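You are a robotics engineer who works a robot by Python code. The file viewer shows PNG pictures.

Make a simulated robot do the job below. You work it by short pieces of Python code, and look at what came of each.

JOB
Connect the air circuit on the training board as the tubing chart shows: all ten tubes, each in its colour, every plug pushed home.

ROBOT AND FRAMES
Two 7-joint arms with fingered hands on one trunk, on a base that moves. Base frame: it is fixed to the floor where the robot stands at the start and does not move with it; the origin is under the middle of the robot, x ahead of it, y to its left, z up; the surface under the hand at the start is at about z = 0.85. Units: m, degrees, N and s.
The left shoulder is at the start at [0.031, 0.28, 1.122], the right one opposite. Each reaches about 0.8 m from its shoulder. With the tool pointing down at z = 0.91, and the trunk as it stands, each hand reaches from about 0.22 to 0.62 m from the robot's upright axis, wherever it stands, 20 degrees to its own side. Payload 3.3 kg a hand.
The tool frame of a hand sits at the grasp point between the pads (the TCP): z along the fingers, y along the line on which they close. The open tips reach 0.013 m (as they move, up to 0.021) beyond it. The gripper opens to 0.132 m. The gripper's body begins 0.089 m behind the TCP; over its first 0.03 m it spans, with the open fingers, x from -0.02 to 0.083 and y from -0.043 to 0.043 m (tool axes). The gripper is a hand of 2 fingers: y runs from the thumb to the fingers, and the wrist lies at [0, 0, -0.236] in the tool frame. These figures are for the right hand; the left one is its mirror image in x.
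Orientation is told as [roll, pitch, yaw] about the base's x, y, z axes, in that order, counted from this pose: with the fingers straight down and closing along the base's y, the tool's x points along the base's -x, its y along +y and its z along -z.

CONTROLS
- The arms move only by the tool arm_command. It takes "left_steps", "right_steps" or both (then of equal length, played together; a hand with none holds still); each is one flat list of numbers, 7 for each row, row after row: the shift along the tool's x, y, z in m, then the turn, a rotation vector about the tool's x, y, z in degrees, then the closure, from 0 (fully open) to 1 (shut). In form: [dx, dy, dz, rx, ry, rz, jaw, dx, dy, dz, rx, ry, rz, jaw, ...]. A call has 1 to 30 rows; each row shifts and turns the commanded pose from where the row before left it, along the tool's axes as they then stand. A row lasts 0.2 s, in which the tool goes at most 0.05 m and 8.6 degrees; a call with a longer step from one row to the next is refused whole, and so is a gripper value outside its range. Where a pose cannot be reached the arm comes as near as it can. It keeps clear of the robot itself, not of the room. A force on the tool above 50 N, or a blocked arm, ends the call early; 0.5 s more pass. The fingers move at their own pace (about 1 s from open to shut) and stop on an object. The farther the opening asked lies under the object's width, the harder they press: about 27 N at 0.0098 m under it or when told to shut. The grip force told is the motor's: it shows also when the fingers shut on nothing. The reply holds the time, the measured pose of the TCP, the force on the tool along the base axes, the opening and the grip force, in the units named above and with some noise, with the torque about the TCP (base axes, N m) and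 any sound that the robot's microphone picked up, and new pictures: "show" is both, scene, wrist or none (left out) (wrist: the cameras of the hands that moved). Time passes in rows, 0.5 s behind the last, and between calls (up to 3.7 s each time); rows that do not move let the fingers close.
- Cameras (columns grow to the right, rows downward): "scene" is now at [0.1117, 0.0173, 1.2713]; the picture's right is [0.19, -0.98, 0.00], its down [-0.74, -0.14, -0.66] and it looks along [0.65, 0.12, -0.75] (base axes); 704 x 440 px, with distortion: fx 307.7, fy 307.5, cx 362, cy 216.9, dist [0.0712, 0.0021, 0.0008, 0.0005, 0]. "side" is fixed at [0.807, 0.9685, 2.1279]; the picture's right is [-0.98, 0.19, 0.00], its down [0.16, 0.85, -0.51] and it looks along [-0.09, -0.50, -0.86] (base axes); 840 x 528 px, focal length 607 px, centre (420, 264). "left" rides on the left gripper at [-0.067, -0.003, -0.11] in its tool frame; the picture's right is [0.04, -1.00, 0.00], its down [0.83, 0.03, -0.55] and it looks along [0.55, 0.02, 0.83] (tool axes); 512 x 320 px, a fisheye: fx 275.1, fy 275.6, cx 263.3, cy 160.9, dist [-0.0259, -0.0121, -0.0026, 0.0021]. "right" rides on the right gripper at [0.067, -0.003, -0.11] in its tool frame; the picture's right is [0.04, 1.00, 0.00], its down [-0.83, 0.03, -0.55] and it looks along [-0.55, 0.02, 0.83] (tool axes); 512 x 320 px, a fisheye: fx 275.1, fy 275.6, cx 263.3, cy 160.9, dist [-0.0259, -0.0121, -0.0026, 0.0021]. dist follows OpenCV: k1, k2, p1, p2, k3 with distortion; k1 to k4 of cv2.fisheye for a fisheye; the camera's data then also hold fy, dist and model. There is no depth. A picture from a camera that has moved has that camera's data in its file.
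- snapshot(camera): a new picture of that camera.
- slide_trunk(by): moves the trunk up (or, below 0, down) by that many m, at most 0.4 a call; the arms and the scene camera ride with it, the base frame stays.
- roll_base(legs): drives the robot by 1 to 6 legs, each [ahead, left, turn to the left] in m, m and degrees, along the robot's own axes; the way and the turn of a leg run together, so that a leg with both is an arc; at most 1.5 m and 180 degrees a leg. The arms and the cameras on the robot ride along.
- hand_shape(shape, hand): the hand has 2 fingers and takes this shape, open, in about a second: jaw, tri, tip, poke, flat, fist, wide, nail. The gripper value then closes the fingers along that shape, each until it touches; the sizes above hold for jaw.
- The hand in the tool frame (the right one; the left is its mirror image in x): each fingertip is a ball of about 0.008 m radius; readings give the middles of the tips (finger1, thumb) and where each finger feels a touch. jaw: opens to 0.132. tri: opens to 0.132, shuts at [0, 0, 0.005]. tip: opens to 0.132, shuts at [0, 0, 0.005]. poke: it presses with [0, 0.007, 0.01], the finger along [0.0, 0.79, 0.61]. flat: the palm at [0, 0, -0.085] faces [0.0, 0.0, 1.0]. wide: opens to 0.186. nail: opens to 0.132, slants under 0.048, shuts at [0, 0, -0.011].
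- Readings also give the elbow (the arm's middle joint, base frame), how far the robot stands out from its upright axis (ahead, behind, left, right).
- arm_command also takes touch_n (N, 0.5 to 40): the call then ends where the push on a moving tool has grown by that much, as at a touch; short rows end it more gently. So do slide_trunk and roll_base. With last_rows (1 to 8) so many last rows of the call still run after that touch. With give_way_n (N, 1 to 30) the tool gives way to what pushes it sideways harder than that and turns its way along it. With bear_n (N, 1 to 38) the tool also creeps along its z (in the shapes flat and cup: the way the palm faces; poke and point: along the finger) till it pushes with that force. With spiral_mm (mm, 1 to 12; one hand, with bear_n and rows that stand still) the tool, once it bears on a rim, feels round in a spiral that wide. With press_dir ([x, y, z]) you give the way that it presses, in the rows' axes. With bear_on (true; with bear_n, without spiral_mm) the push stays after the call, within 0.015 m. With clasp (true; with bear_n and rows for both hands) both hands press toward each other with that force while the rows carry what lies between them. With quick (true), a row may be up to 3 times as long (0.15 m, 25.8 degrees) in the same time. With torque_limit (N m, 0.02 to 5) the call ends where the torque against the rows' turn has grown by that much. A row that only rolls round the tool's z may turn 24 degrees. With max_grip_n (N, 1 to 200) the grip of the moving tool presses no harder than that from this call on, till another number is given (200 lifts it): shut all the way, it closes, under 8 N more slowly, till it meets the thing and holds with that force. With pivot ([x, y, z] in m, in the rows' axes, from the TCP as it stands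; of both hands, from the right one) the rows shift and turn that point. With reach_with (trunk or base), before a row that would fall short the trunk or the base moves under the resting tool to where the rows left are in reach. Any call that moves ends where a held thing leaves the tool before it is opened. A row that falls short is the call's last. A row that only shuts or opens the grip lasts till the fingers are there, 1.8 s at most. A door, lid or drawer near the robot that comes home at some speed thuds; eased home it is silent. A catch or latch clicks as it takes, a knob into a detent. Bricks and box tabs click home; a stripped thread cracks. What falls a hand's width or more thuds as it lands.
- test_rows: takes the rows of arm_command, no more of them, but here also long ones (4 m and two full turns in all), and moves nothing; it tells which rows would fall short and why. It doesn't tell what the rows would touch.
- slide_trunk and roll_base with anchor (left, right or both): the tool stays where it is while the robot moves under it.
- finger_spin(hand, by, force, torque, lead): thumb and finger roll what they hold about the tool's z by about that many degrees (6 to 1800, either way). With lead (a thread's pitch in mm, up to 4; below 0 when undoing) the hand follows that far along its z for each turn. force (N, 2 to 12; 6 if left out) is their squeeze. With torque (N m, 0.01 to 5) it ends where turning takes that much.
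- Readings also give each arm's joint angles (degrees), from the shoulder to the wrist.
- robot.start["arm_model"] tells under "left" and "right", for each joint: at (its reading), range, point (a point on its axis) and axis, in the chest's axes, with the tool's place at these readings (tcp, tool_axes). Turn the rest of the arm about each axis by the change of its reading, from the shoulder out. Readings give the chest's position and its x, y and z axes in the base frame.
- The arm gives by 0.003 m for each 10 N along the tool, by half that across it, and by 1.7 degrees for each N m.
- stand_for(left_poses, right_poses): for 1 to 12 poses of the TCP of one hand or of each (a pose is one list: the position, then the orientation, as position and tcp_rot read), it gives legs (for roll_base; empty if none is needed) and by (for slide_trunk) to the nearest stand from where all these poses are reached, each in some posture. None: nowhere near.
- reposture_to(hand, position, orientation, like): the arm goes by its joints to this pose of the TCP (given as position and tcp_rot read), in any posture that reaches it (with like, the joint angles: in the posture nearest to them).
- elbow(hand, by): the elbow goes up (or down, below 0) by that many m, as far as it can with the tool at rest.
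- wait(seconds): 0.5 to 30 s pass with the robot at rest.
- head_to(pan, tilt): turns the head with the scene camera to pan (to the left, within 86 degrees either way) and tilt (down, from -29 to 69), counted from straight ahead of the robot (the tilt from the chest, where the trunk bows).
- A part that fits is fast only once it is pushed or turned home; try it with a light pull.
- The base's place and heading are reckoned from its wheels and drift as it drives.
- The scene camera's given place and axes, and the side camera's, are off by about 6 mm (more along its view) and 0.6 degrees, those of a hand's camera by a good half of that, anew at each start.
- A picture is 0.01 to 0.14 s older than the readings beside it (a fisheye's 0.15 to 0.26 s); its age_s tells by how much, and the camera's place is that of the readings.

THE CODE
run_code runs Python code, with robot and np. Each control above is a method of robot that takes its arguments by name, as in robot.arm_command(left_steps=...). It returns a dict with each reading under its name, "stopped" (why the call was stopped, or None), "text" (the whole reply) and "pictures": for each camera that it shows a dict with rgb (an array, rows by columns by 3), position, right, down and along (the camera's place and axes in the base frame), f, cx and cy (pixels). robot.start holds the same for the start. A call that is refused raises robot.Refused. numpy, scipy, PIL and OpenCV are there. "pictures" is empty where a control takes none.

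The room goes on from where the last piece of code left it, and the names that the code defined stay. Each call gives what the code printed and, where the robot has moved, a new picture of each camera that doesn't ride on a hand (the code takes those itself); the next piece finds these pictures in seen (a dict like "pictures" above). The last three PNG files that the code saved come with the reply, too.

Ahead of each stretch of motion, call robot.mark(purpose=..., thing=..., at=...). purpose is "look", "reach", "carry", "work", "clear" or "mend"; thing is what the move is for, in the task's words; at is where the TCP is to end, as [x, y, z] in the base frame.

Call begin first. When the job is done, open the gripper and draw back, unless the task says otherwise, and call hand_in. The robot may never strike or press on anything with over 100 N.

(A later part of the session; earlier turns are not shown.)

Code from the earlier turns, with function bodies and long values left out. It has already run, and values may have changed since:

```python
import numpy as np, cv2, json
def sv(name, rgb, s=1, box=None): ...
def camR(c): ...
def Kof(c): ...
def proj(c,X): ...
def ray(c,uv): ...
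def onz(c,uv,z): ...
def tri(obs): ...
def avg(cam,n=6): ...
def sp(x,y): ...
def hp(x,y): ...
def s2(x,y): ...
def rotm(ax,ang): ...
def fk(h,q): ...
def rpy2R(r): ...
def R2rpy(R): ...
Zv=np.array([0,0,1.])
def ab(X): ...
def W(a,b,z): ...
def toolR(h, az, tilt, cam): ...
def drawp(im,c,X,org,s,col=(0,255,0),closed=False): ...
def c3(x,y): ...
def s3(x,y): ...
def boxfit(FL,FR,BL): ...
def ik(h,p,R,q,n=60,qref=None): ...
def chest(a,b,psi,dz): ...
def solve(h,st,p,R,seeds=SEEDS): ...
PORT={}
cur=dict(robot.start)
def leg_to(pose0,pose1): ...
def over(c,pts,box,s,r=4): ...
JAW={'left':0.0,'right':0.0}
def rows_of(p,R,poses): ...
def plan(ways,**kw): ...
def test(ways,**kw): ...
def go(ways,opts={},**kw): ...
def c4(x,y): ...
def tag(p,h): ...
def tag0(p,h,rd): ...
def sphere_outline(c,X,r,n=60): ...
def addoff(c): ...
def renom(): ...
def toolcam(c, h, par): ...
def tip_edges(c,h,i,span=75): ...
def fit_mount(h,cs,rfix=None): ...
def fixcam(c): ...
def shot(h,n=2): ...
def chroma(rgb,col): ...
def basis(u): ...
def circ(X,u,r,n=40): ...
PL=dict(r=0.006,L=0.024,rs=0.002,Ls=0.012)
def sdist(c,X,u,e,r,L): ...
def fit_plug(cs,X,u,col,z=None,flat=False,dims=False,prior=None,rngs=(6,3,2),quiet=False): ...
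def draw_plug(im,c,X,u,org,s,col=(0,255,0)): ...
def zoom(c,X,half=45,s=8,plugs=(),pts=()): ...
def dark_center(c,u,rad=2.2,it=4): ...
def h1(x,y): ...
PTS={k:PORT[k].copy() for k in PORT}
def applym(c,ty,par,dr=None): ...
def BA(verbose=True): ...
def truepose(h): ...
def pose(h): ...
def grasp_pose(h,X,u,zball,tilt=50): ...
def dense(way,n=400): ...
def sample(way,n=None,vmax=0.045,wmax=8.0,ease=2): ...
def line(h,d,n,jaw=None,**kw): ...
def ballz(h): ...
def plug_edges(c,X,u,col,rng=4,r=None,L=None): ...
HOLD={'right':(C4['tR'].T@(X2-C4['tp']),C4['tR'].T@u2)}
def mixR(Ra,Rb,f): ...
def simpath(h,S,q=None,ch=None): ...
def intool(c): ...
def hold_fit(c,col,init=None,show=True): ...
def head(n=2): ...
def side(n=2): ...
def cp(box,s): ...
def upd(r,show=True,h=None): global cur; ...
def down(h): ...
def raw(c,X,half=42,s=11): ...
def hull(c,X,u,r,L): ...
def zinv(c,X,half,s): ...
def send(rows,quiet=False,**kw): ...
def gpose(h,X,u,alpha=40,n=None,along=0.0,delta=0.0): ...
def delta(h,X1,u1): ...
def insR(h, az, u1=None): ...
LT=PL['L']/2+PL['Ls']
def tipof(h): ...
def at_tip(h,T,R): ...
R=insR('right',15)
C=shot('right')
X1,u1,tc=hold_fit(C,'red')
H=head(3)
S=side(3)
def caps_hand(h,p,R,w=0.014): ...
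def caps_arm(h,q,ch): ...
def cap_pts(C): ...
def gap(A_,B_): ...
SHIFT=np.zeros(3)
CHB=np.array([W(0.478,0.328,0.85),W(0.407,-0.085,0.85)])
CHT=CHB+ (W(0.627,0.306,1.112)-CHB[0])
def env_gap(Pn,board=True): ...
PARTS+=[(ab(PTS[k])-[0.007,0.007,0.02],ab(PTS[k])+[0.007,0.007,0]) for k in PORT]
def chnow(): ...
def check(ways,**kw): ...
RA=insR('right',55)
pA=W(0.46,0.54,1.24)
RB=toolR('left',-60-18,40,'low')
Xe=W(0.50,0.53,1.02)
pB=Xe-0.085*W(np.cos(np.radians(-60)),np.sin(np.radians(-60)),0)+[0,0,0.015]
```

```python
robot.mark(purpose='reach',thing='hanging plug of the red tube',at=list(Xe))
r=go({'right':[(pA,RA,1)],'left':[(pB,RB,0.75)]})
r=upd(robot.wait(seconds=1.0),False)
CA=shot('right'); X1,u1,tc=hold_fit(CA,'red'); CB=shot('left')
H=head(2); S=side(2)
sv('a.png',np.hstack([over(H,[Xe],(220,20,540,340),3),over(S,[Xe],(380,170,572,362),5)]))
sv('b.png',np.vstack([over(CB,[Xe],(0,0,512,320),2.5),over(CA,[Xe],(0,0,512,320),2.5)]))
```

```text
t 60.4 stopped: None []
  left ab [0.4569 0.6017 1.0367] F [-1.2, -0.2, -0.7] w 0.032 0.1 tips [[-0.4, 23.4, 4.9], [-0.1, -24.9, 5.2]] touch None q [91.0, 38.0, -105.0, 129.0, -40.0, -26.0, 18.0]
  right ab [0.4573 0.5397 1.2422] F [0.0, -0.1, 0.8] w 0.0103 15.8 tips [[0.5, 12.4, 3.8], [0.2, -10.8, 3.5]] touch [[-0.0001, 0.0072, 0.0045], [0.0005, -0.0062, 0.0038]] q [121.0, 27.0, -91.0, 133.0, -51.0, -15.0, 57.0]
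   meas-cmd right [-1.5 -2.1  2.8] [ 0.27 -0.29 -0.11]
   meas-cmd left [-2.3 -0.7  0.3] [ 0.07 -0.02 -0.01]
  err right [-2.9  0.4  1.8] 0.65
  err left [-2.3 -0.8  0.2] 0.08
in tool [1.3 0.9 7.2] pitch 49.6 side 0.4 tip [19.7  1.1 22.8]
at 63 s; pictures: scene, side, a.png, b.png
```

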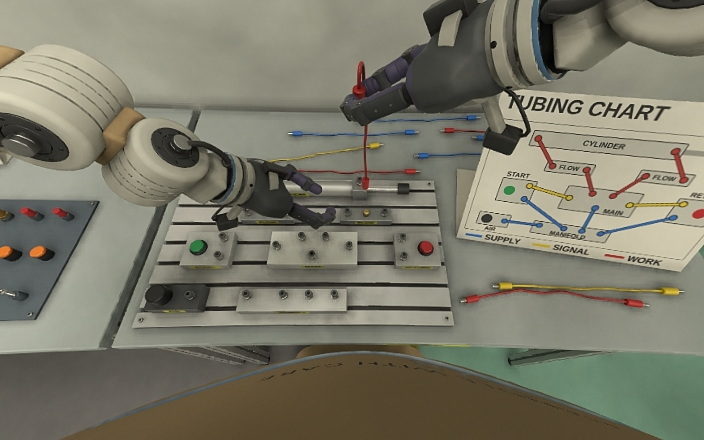

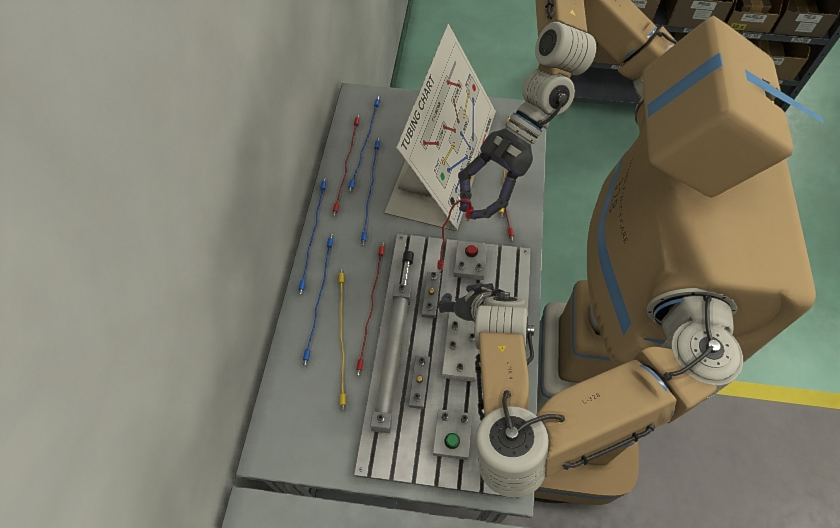

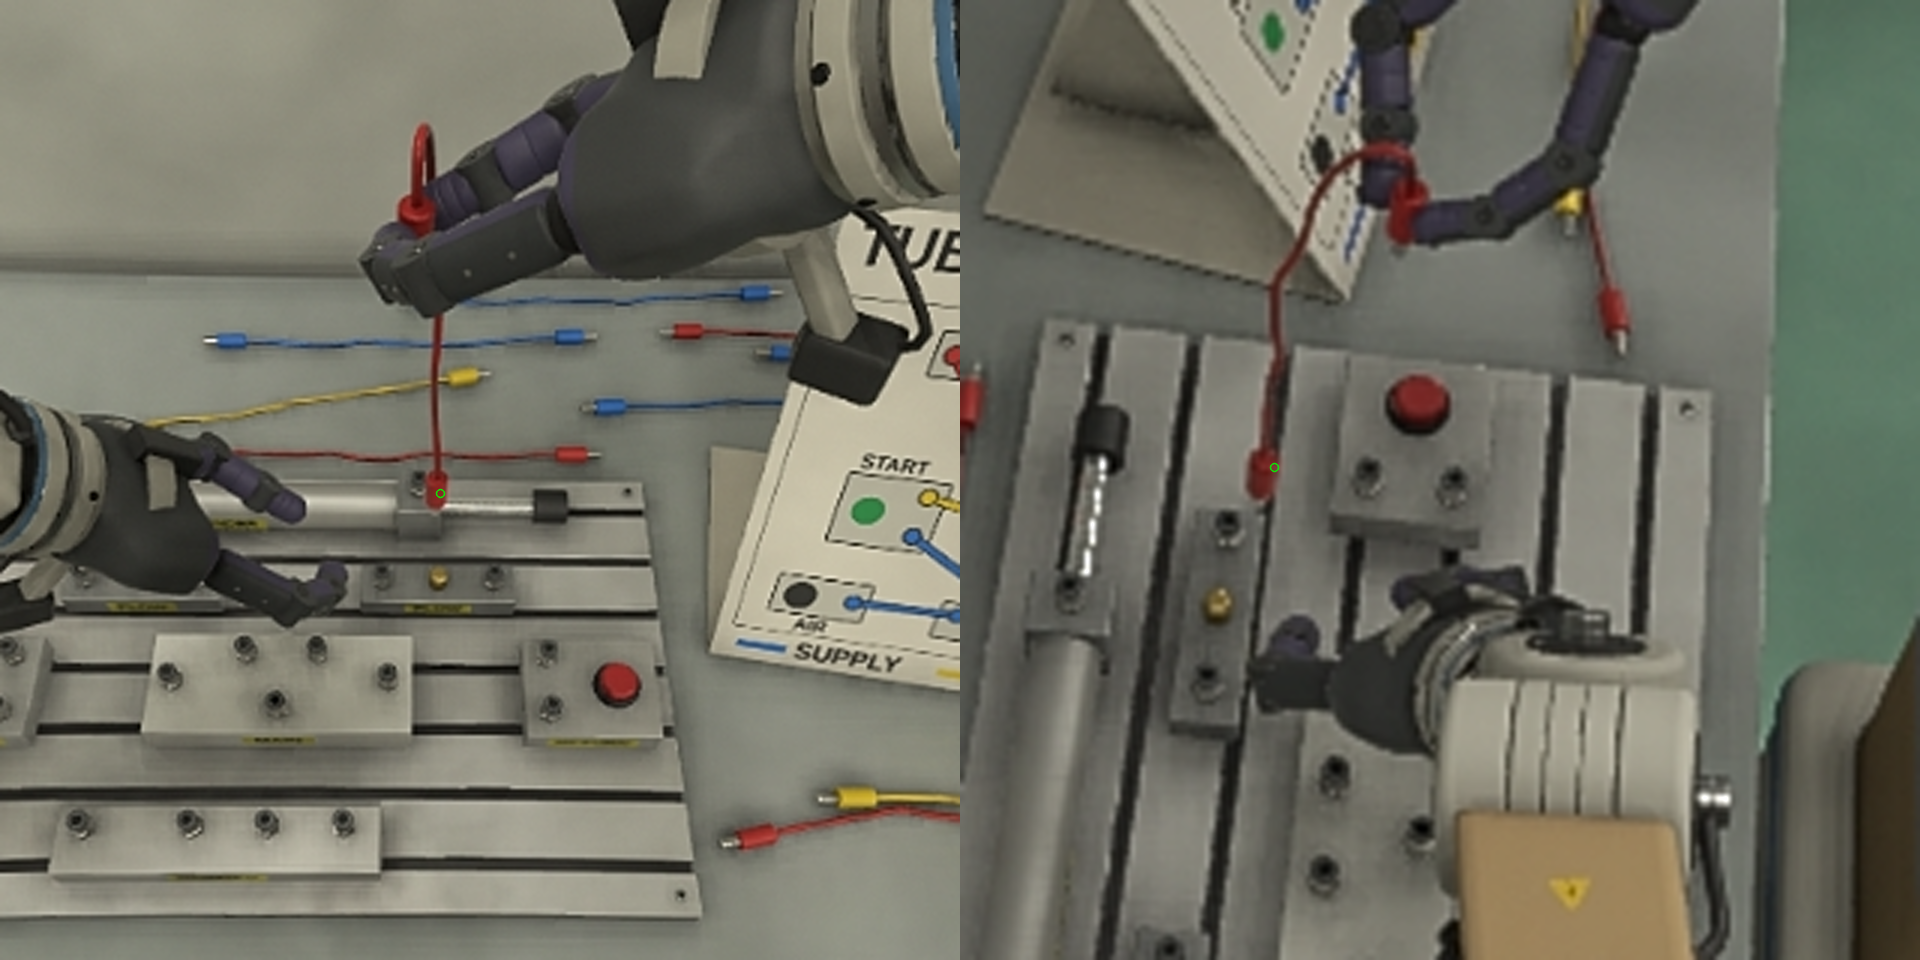

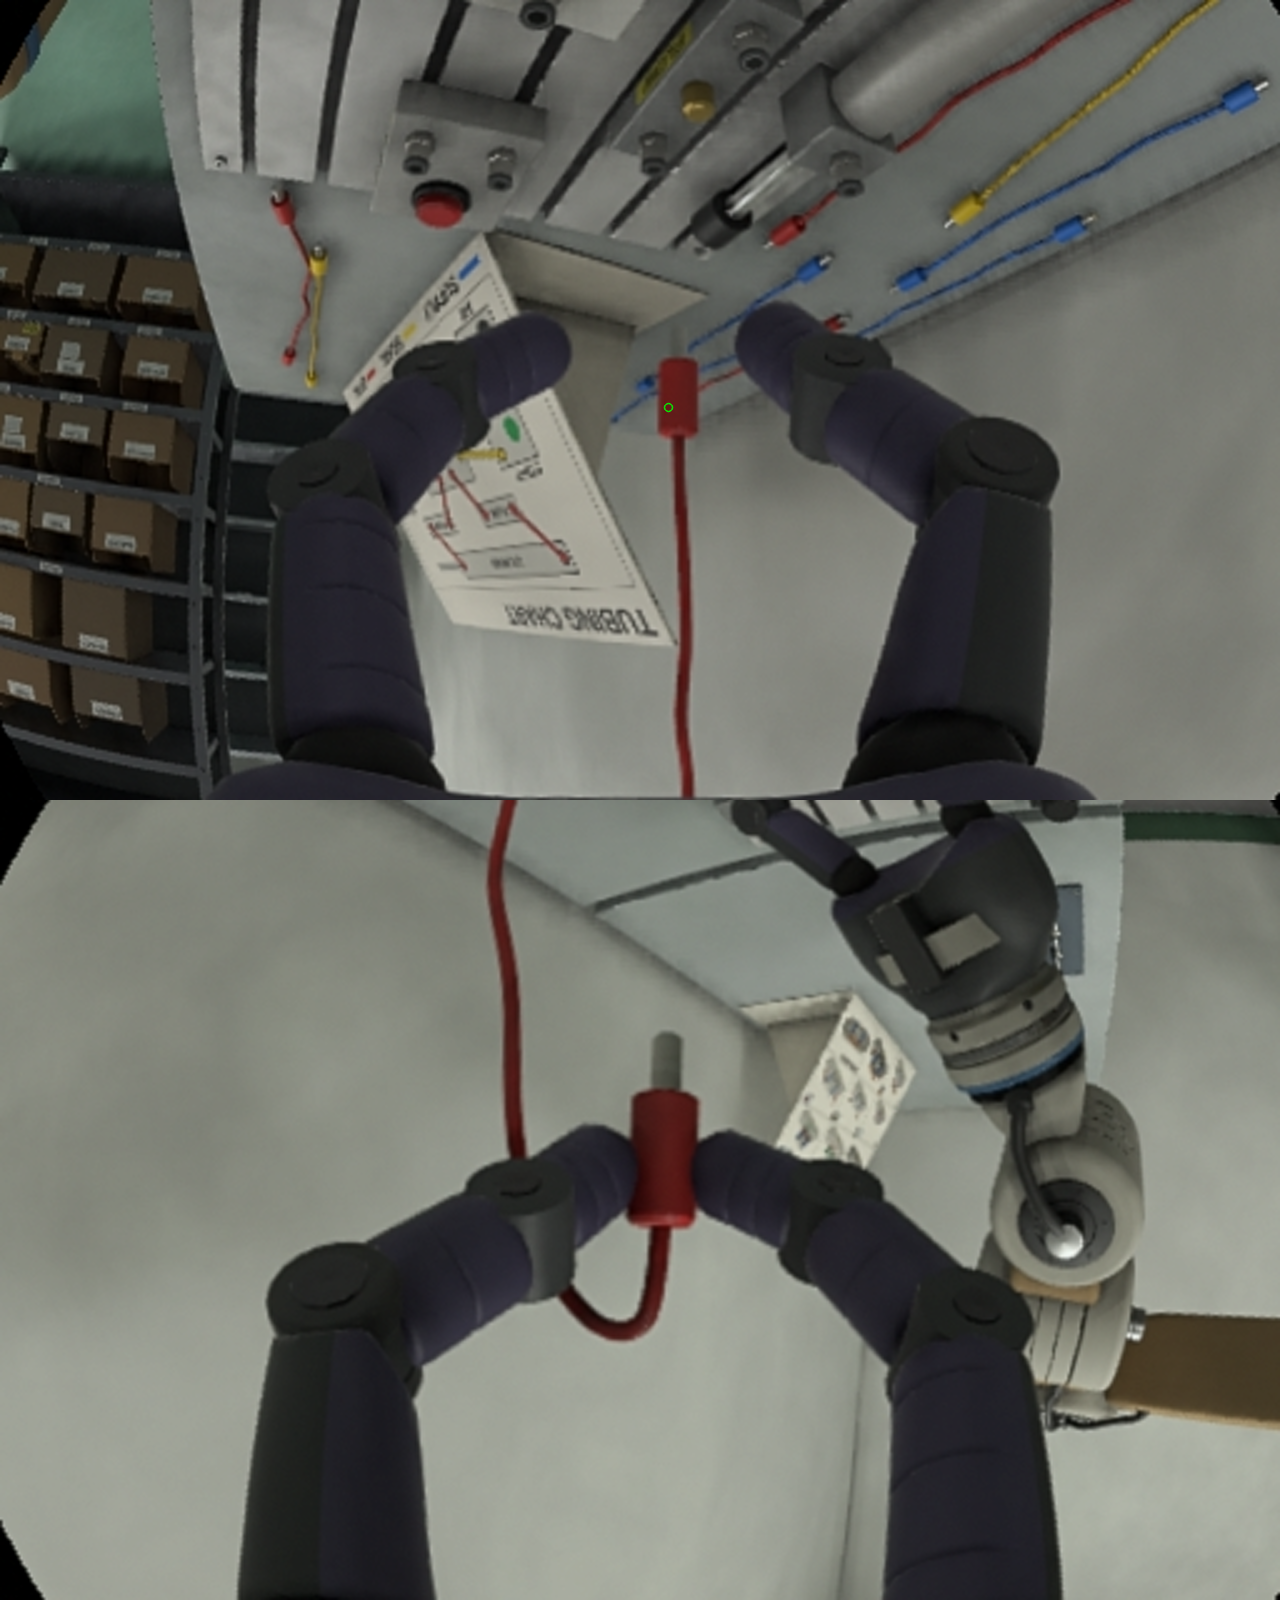

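```python
def find_plug(c,Xg,col,rad=0.025):
    q=proj(c,Xg)[0]; m=chroma(c['rgb'],col); mk=(m>{'red':35,'yellow':45,'blue':30}[col]).astype(np.uint8); sc=c['f']/np.linalg.norm(Xg-c['position'])
    dt=cv2.GaussianBlur(cv2.distanceTransform(mk,cv2.DIST_L2,5),(0,0),0.005*sc); R_=int(rad*sc)+2
    x0,y0=max(0,int(q[0])-R_),max(0,int(q[1])-R_); sub=dt[y0:y0+2*R_+1,x0:x0+2*R_+1]
    iy,ix=np.unravel_index(sub.argmax(),sub.shape); d=ray(c,(x0+ix,y0+iy))[0]; return c['position']+d*np.linalg.norm(Xg-c['position'])
def view_center(c,Xg,u,col,rad=0.025):
    X0=find_plug(c,Xg,col,rad); D=np.linalg.norm(X0-c['position'])
    Xf,uf=fit_plug([c],X0,u,col,prior=lambda x,v:np.r_[(v-u)/0.01,(np.linalg.norm(x-c['position'])-D)/0.002],rngs=(3,2,2),quiet=True); return proj(c,Xf)[0]
ob=[(c,view_center(c,Xe,-Zv,'red')) for c in (CB,H,S)]
X,e=tri(ob); print(ab(X),e)
Xb,ub=fit_plug([CB],X,-Zv,'red',prior=lambda x,v:(v+Zv)/0.03)
ims=[zoom(CB,Xb,30,8,[(Xb,ub)])]+[zoom(CB,PTS[k],15,16,pts=[PTS[k]]) for k in ('CR','FRr','FRl','Rf','Rn')]
sv('a.png',np.vstack([np.hstack(ims[:3]),np.hstack(ims[3:])]))
```

```text
[0.5039 0.5318 1.0173] [array([1.3, 0.2]), array([0.1, 0.3]), array([ 0.2, -0.1])]
plug [0.5021 0.5328 1.0177] dir [ 0.034  0.009 -0.999] r,L 0.0062 0.0242 n 74 rms px 0.2
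at 63 s; pictures: a.png
```

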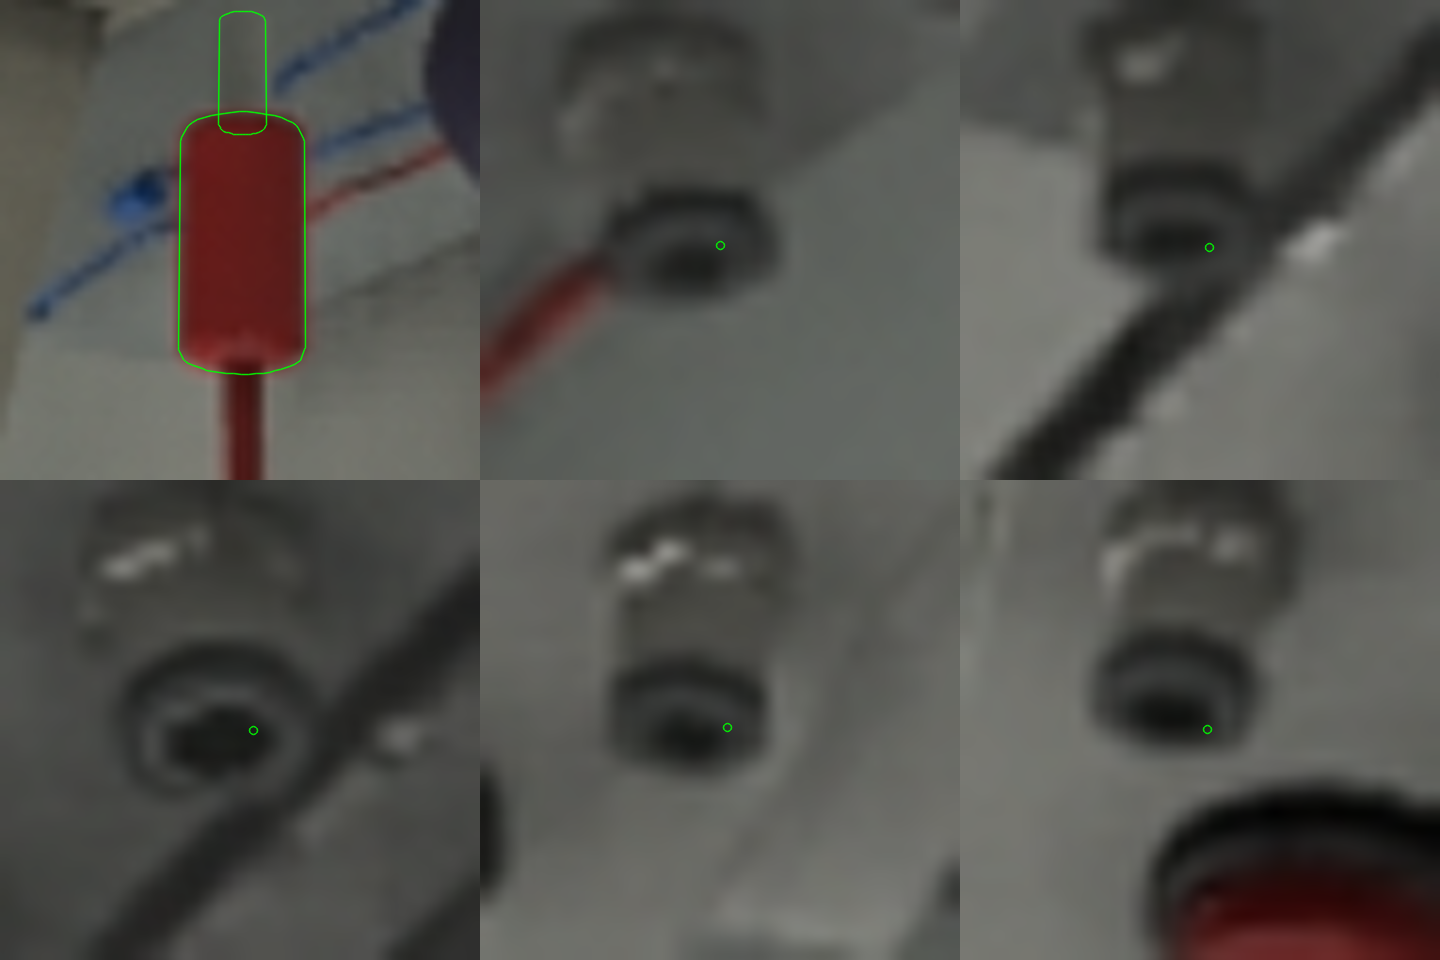

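```python
def azv(az): return W(np.cos(np.radians(az)),np.sin(np.radians(az)),0)
Xg=Xb+ (X-Xb)@azv(-60)*azv(-60)*0.5
pg,Rg=gpose('left',Xg,ub,40,n=azv(-60))
check({'left':[(pg,Rg,0.8)]})
r=go({'left':[(pg,Rg,0.8)]},vmax=0.03)
CB2=shot('left'); H=head(2); S=side(2)
HOLD['left']=(np.array([0,0,0.0052]),np.array([-0.643,0,0.766]))
def hold_fit(c,col,init=None,show=True,sx=0.002,su=0.3):
    h=c['hand']; tc=intool(c); X0,u0=init or HOLD[h]
    X1,u1=fit_plug([tc],X0,u0,col,prior=lambda x,v:np.r_[(x-X0)/sx,(v-u0)/su],quiet=True)
    d=X1-np.array([0,0,0.0052]); n=np.cross(u1,[0,1,0]); n*=np.sign(n[2])
    if show: print(h,'in tool',(X1*1000).round(1),'alpha',round(np.degrees(np.arctan2(abs(u1[0]),u1[2])),1),'side',round(np.degrees(np.arcsin(u1[1])),1),'delta',round(d@n*1000,1),'ahead',round(d@u1*1000,1),'tip',((X1+u1*LT)*1000).round(1))
    return X1,u1,tc
X1,u1,tc=hold_fit(CB2,'red',sx=0.01,su=0.03)
tipsW=CB2['tp']+CB2['tips']@CB2['tR'].T
sv('a.png',np.hstack([zoom(tc,X1,50,6,[(X1,u1)],CB2['tips']),zoom(H,Xg,30,10,[(Xg,ub)],tipsW),zoom(S,Xg,30,10,[(Xg,ub)],tipsW)]))
```

```text
left q [ 84.  23. -98. 111. -43. -26.  14.] ikerr 0.0 {'chart': (np.float64(0.207), 3), 'table': (np.float64(0.156), 3), 'wall': (np.float64(0.335), 3), 'parts': (np.float64(0.109), 3)}
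arm-arm 0.053 at 3 of 4 end 0.053
   ['every row is in reach']
t 64.2 stopped: None []
  left ab [0.5017 0.5327 1.0231] F [-0.1, -0.5, -0.1] w 0.0255 0.1 tips [[-0.2, 21.1, 5.3], [-0.2, -21.6, 5.4]] touch None q [88.0, 22.0, -103.0, 112.0, -39.0, -26.0, 17.0]
   meas-cmd left [-0.5 -1.8  1.1] [ 0.08 -0.07 -0.11]
  err left [ 1.8 -1.   0.9] 0.11
left in tool [-0.9 -2.5  4.8] alpha 39.2 side -0.6 delta -0.9 ahead 0.3 tip [-16.1  -2.8  23.5]
at 64 s; pictures: scene, side, a.png
```

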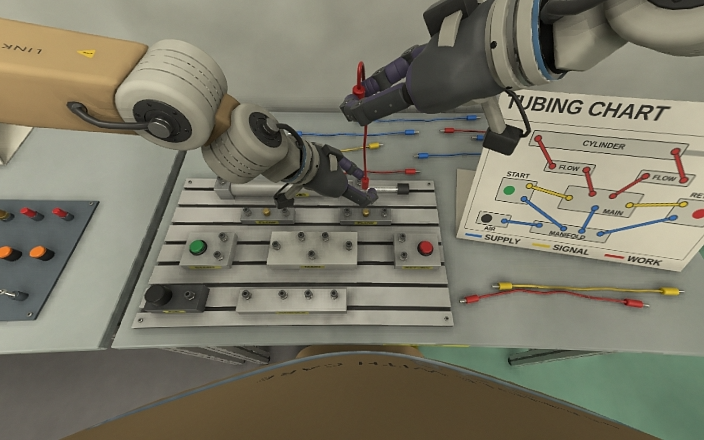

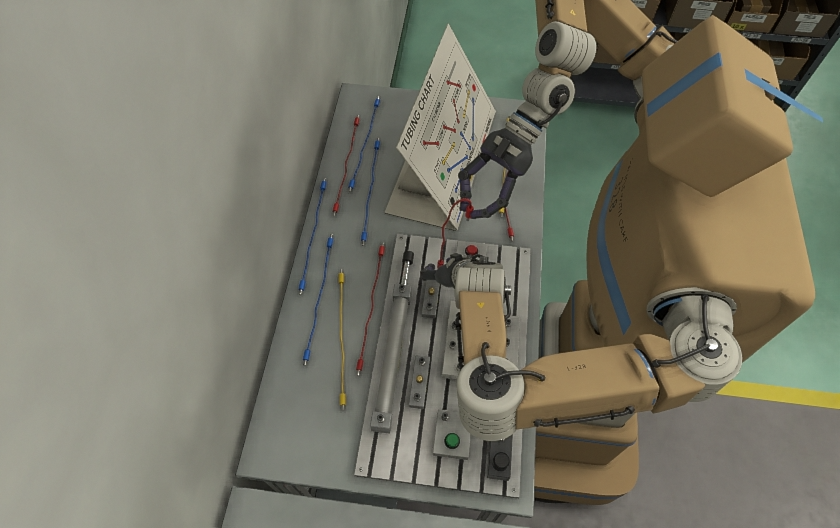

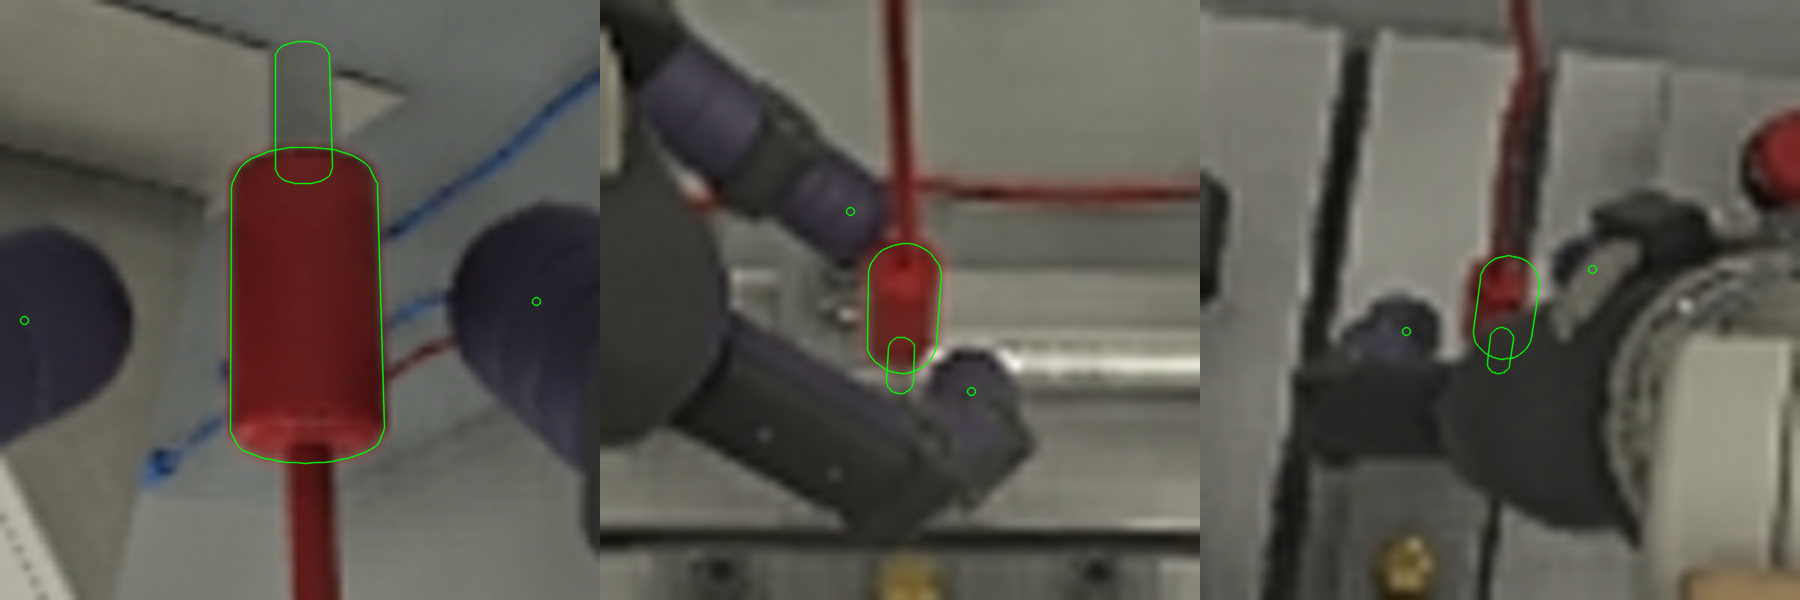

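```python
r=send({'left':np.array([[0,0,0,0,0,0,1.0]]*4)},max_grip_n=15)
CB3=shot('left'); X1,u1,tc=hold_fit(CB3,'red'); HOLD['left']=(X1,u1)
X1r,u1r,_=hold_fit(shot('right'),'red'); HOLD['right']=(X1r,u1r)
sv('a.png',zoom(tc,X1,50,8,[(X1,u1)],CB3['tips']))
RB=insR('left',-50); RA=insR('right',55)
pB=at_tip('left',PTS['CR']+[0,0,0.012],RB); pA=at_tip('right',PTS['FRr']+W(-0.01,-0.02,0.05),RA)
check({'right':[(W(0.47,0.47,1.12),RA,1),(pA,RA,1)],'left':[(W(0.57,0.56,1.02),RB,1),(pB,RB,1)]})
```

```text
t 65.6 stopped: None []
  left ab [0.5018 0.5329 1.0231] F [-0.2, 0.2, 0.6] w 0.0097 14.7 tips [[-0.3, 11.8, 4.8], [0.1, -12.0, 4.1]] touch [[-0.0001, 0.0071, 0.0037], [-0.0004, -0.0058, 0.0037]] q [88.0, 22.0, -103.0, 112.0, -39.0, -26.0, 17.0]
   meas-cmd left [-0.6 -1.6  1.1] [ 0.04 -0.11 -0.1 ]
left in tool [-1.1 -0.3  3.8] alpha 44.1 side -1.9 delta -1.8 ahead -0.3 tip [-17.8  -1.1  21.1]
right in tool [1.2 1.  7.3] alpha 49.6 side 0.2 delta 0.8 ahead 2.3 tip [19.6  1.1 22.9]
left q [ 69.  21. -93.  87. -30. -24.  -1.] ikerr 0.0 {'chart': (np.float64(0.193), 8), 'table': (np.float64(0.09), 8), 'wall': (np.float64(0.267), 8), 'parts': (np.float64(0.025), 8)}
right q [ 64.  42. -95. 114. -20. -27. -13.] ikerr 0.0 {'chart': (np.float64(0.083), 8), 'table': (np.float64(0.111), 8), 'wall': (np.float64(0.339), 8), 'parts': (np.float64(0.067), 8)}
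arm-arm 0.039 at 8 of 9 end 0.039
   ['every row is in reach']
at 66 s; pictures: scene, side, a.png
```

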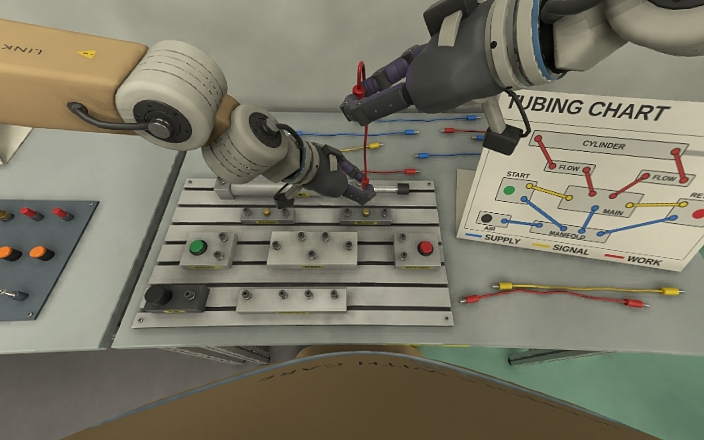

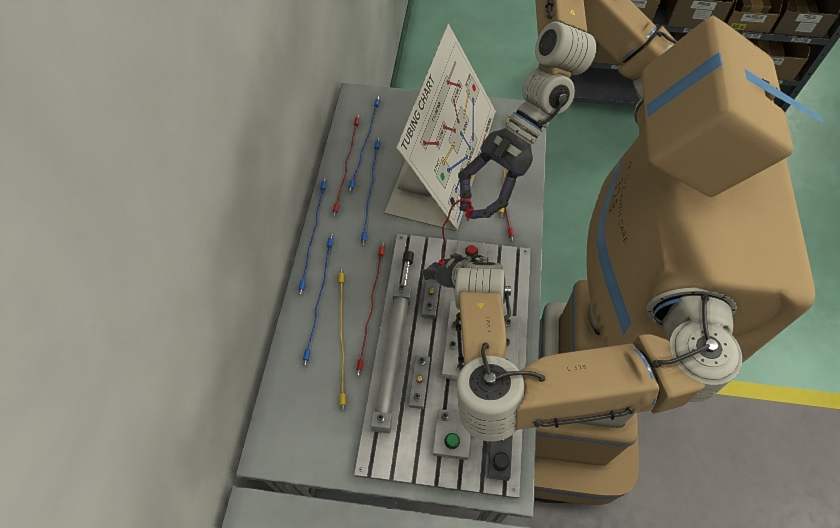

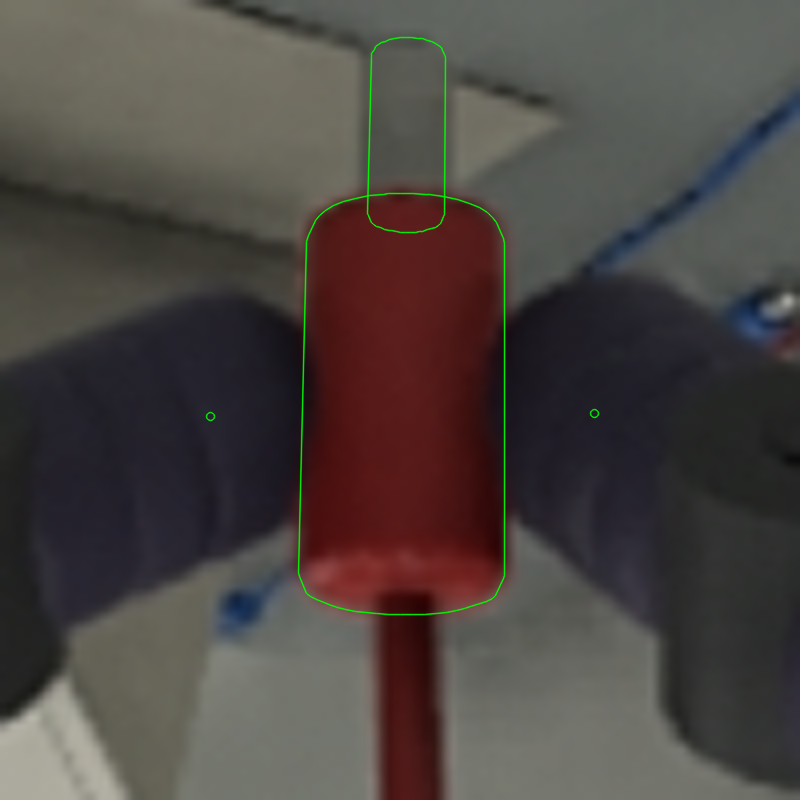

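```python
X1,u1,tc=hold_fit(CB3,'red',init=(np.array([-0.0009,0,0.0045]),np.array([-0.649,-0.02,0.760])),su=0.02); HOLD['left']=(X1,u1)
RB=insR('left',-50)
pB=at_tip('left',PTS['CR']+[0,0,0.012],RB); pA=at_tip('right',PTS['FRr']+W(-0.01,-0.02,0.05),RA)
robot.mark(purpose='carry',thing='red tube: CYLINDER right port to right FLOW valve',at=list(PTS['CR']+[0,0,0.015]))
r=go({'right':[(W(0.47,0.47,1.12),RA,1),(pA,RA,1)],'left':[(W(0.57,0.56,1.02),RB,1),(pB,RB,1)]},vmax=0.03)
CB=shot('left'); CA=shot('right'); H=head(2); S=side(2)
def wplug(c,hold): return c['tp']+c['tR']@hold[0],c['tR']@hold[1]
hB=hold_fit(CB,'red',su=0.03)[:2]; hA=hold_fit(CA,'red',su=0.03)[:2]
def full(c,plugs,pts,s=2.5):
    im=over(c,pts,(0,0,c['rgb'].shape[1],c['rgb'].shape[0]),s)
    for x,u in plugs: draw_plug(im,c,x,u,np.zeros(2),s)
    return im
pls=[wplug(CB,hB),wplug(CA,hA)]; pts=[PTS[k] for k in PORT]
sv('a.png',np.vstack([full(CB,pls,pts),full(CA,pls,pts)]))
sv('b.png',np.hstack([zoom(H,PTS['CR'],80,5),zoom(S,PTS['CR'],80,5)]))
```

```text
left in tool [-1.3 -0.3  3.5] alpha 40.8 side -1.7 delta -2.1 ahead -0.4 tip [-17.1  -1.1  21.7]
t 69.2 stopped: None []
  left ab [0.5871 0.546  0.9538] F [0.2, -0.2, 0.1] w 0.0098 14.8 tips [[-0.3, 11.8, 4.8], [0.1, -12.0, 4.1]] touch [[0.0, 0.0066, 0.0036], [-0.0003, -0.0069, 0.0036]] q [79.0, 18.0, -106.0, 88.0, -30.0, -21.0, 11.0]
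  right ab [0.5117 0.4628 0.9743] F [0.1, 0.3, -0.2] w 0.0103 15.7 tips [[0.5, 12.4, 3.8], [0.2, -10.8, 3.5]] touch [[0.0, 0.0073, 0.0045], [-0.0009, -0.0057, 0.0037]] q [73.0, 42.0, -107.0, 115.0, -14.0, -27.0, -10.0]
   meas-cmd right [ 0.4 -0.9  0.2] [ 0.04 -0.23 -0.1 ]
   meas-cmd left [-0.4  0.1 -0.2] [ 0.37 -0.24 -0.17]
  err right [ 1.1  0.1 -2.3] 0.26
  err left [ 0.1  1.8 -1.4] 0.37
left in tool [-1.1 -0.4  3.9] alpha 41.6 side -1.1 delta -1.7 ahead -0.2 tip [-17.1  -0.9  21.9]
right in tool [1.4 0.9 6.7] alpha 44.1 side -0.3 delta -0.0 ahead 2.0 tip [18.2  0.8 23.9]
at 69 s; pictures: scene, side, a.png, b.png
```

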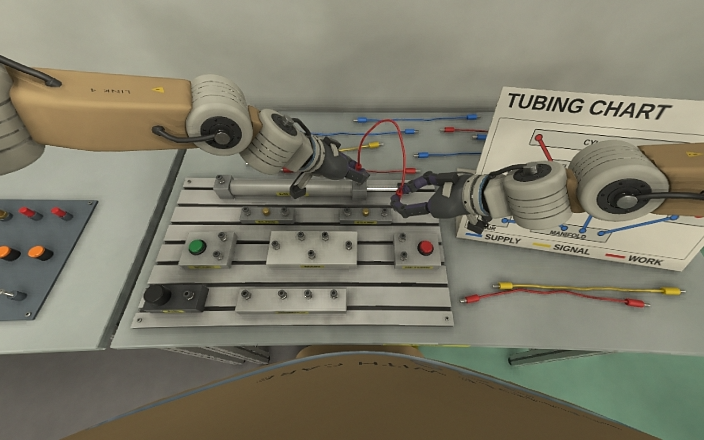

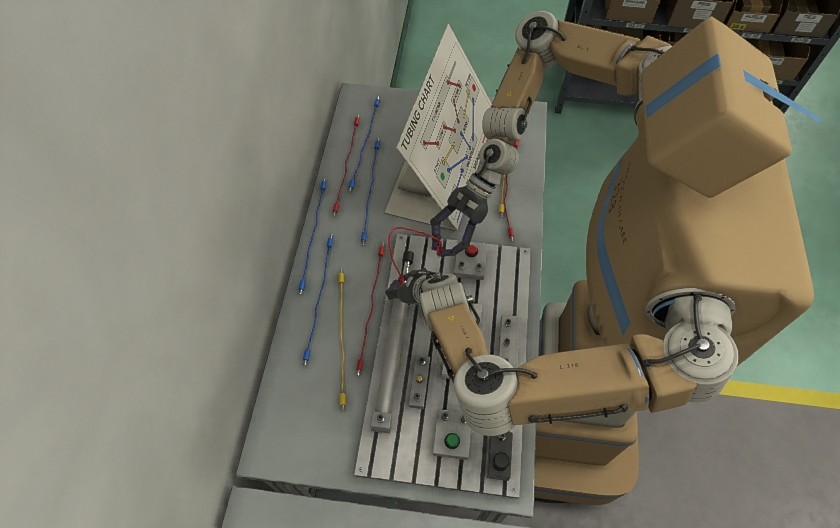

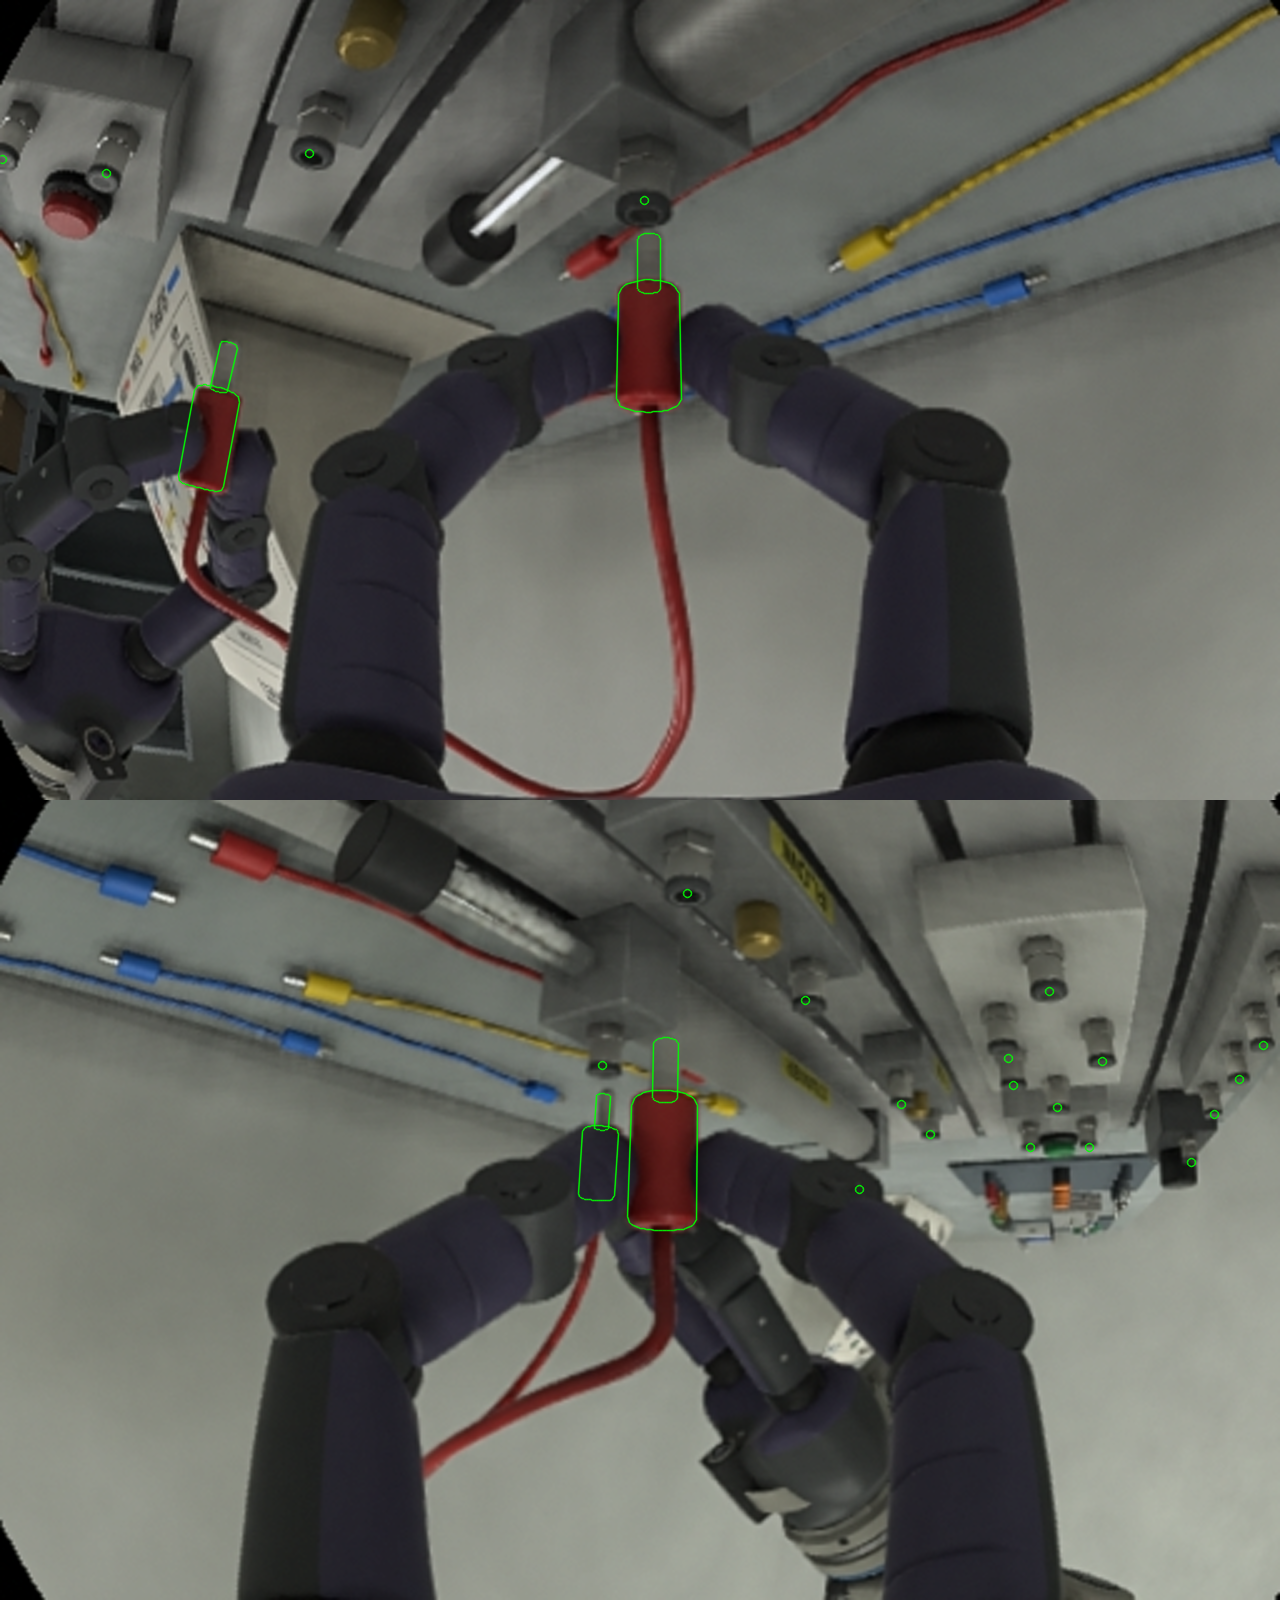

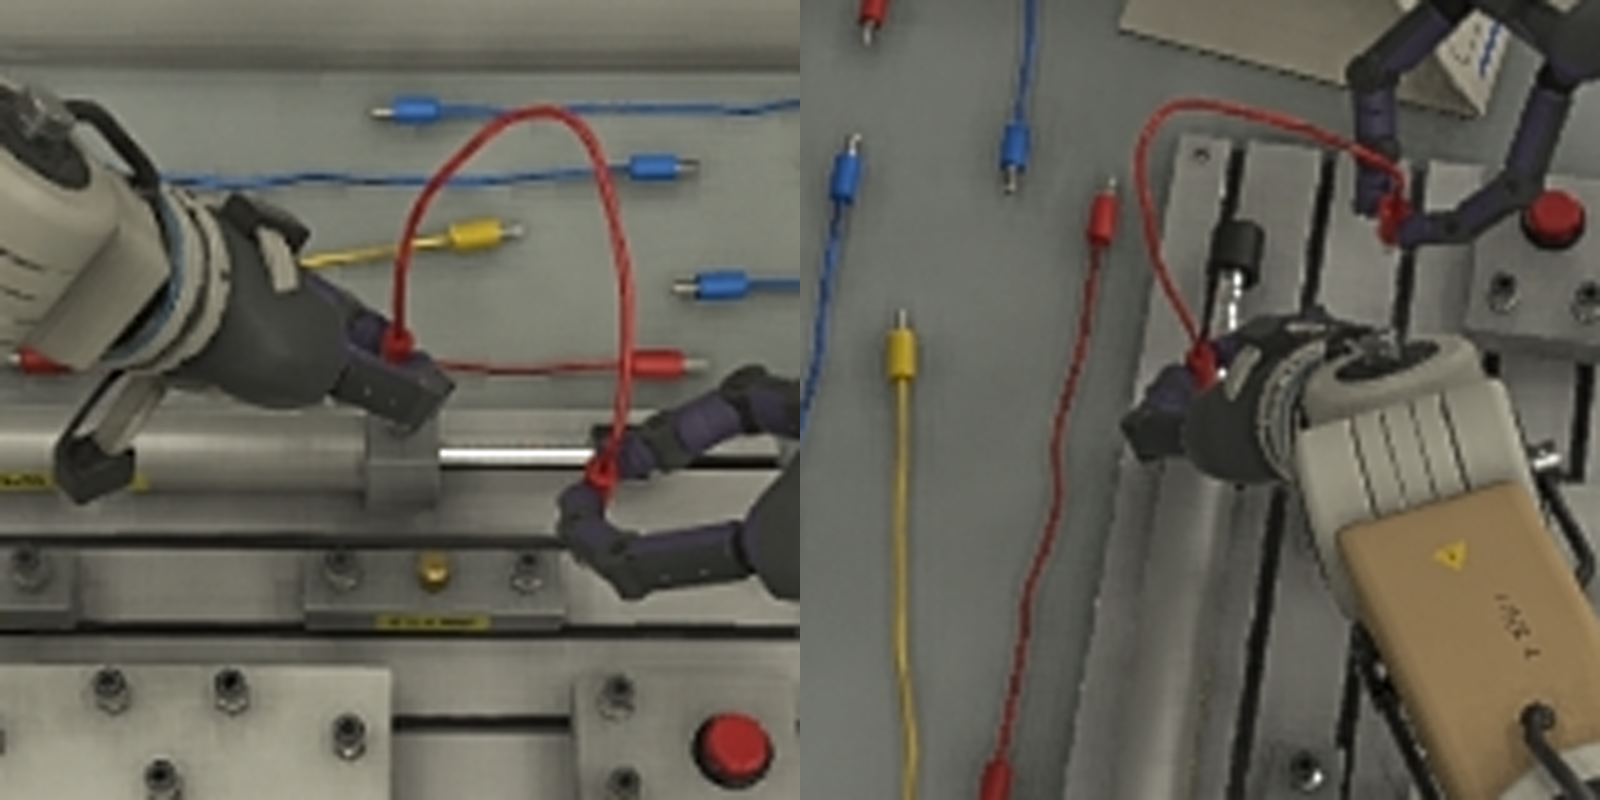

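```python
def gam(im,g=0.6): return np.clip(255*(im/255.)**g,0,255).astype(np.uint8)
CB=shot('left',6); CA=shot('right',6)
tB=pls[0][0]+pls[0][1]*LT
ims=[zoom(CB,PTS['CR']+[0,0,0.003],25,12),zoom(CB,PTS['FRr'],25,12),zoom(CA,PTS['CR']+[0,0,0.005],25,12),zoom(CA,PTS['FRr'],25,12),zoom(CA,PTS['VR'],25,12),zoom(CA,PTS['FRl'],25,12)]
sv('a.png',gam(np.vstack([np.hstack(ims[:3]),np.hstack(ims[3:])])))
```

```text
at 69 s; pictures: a.png
```

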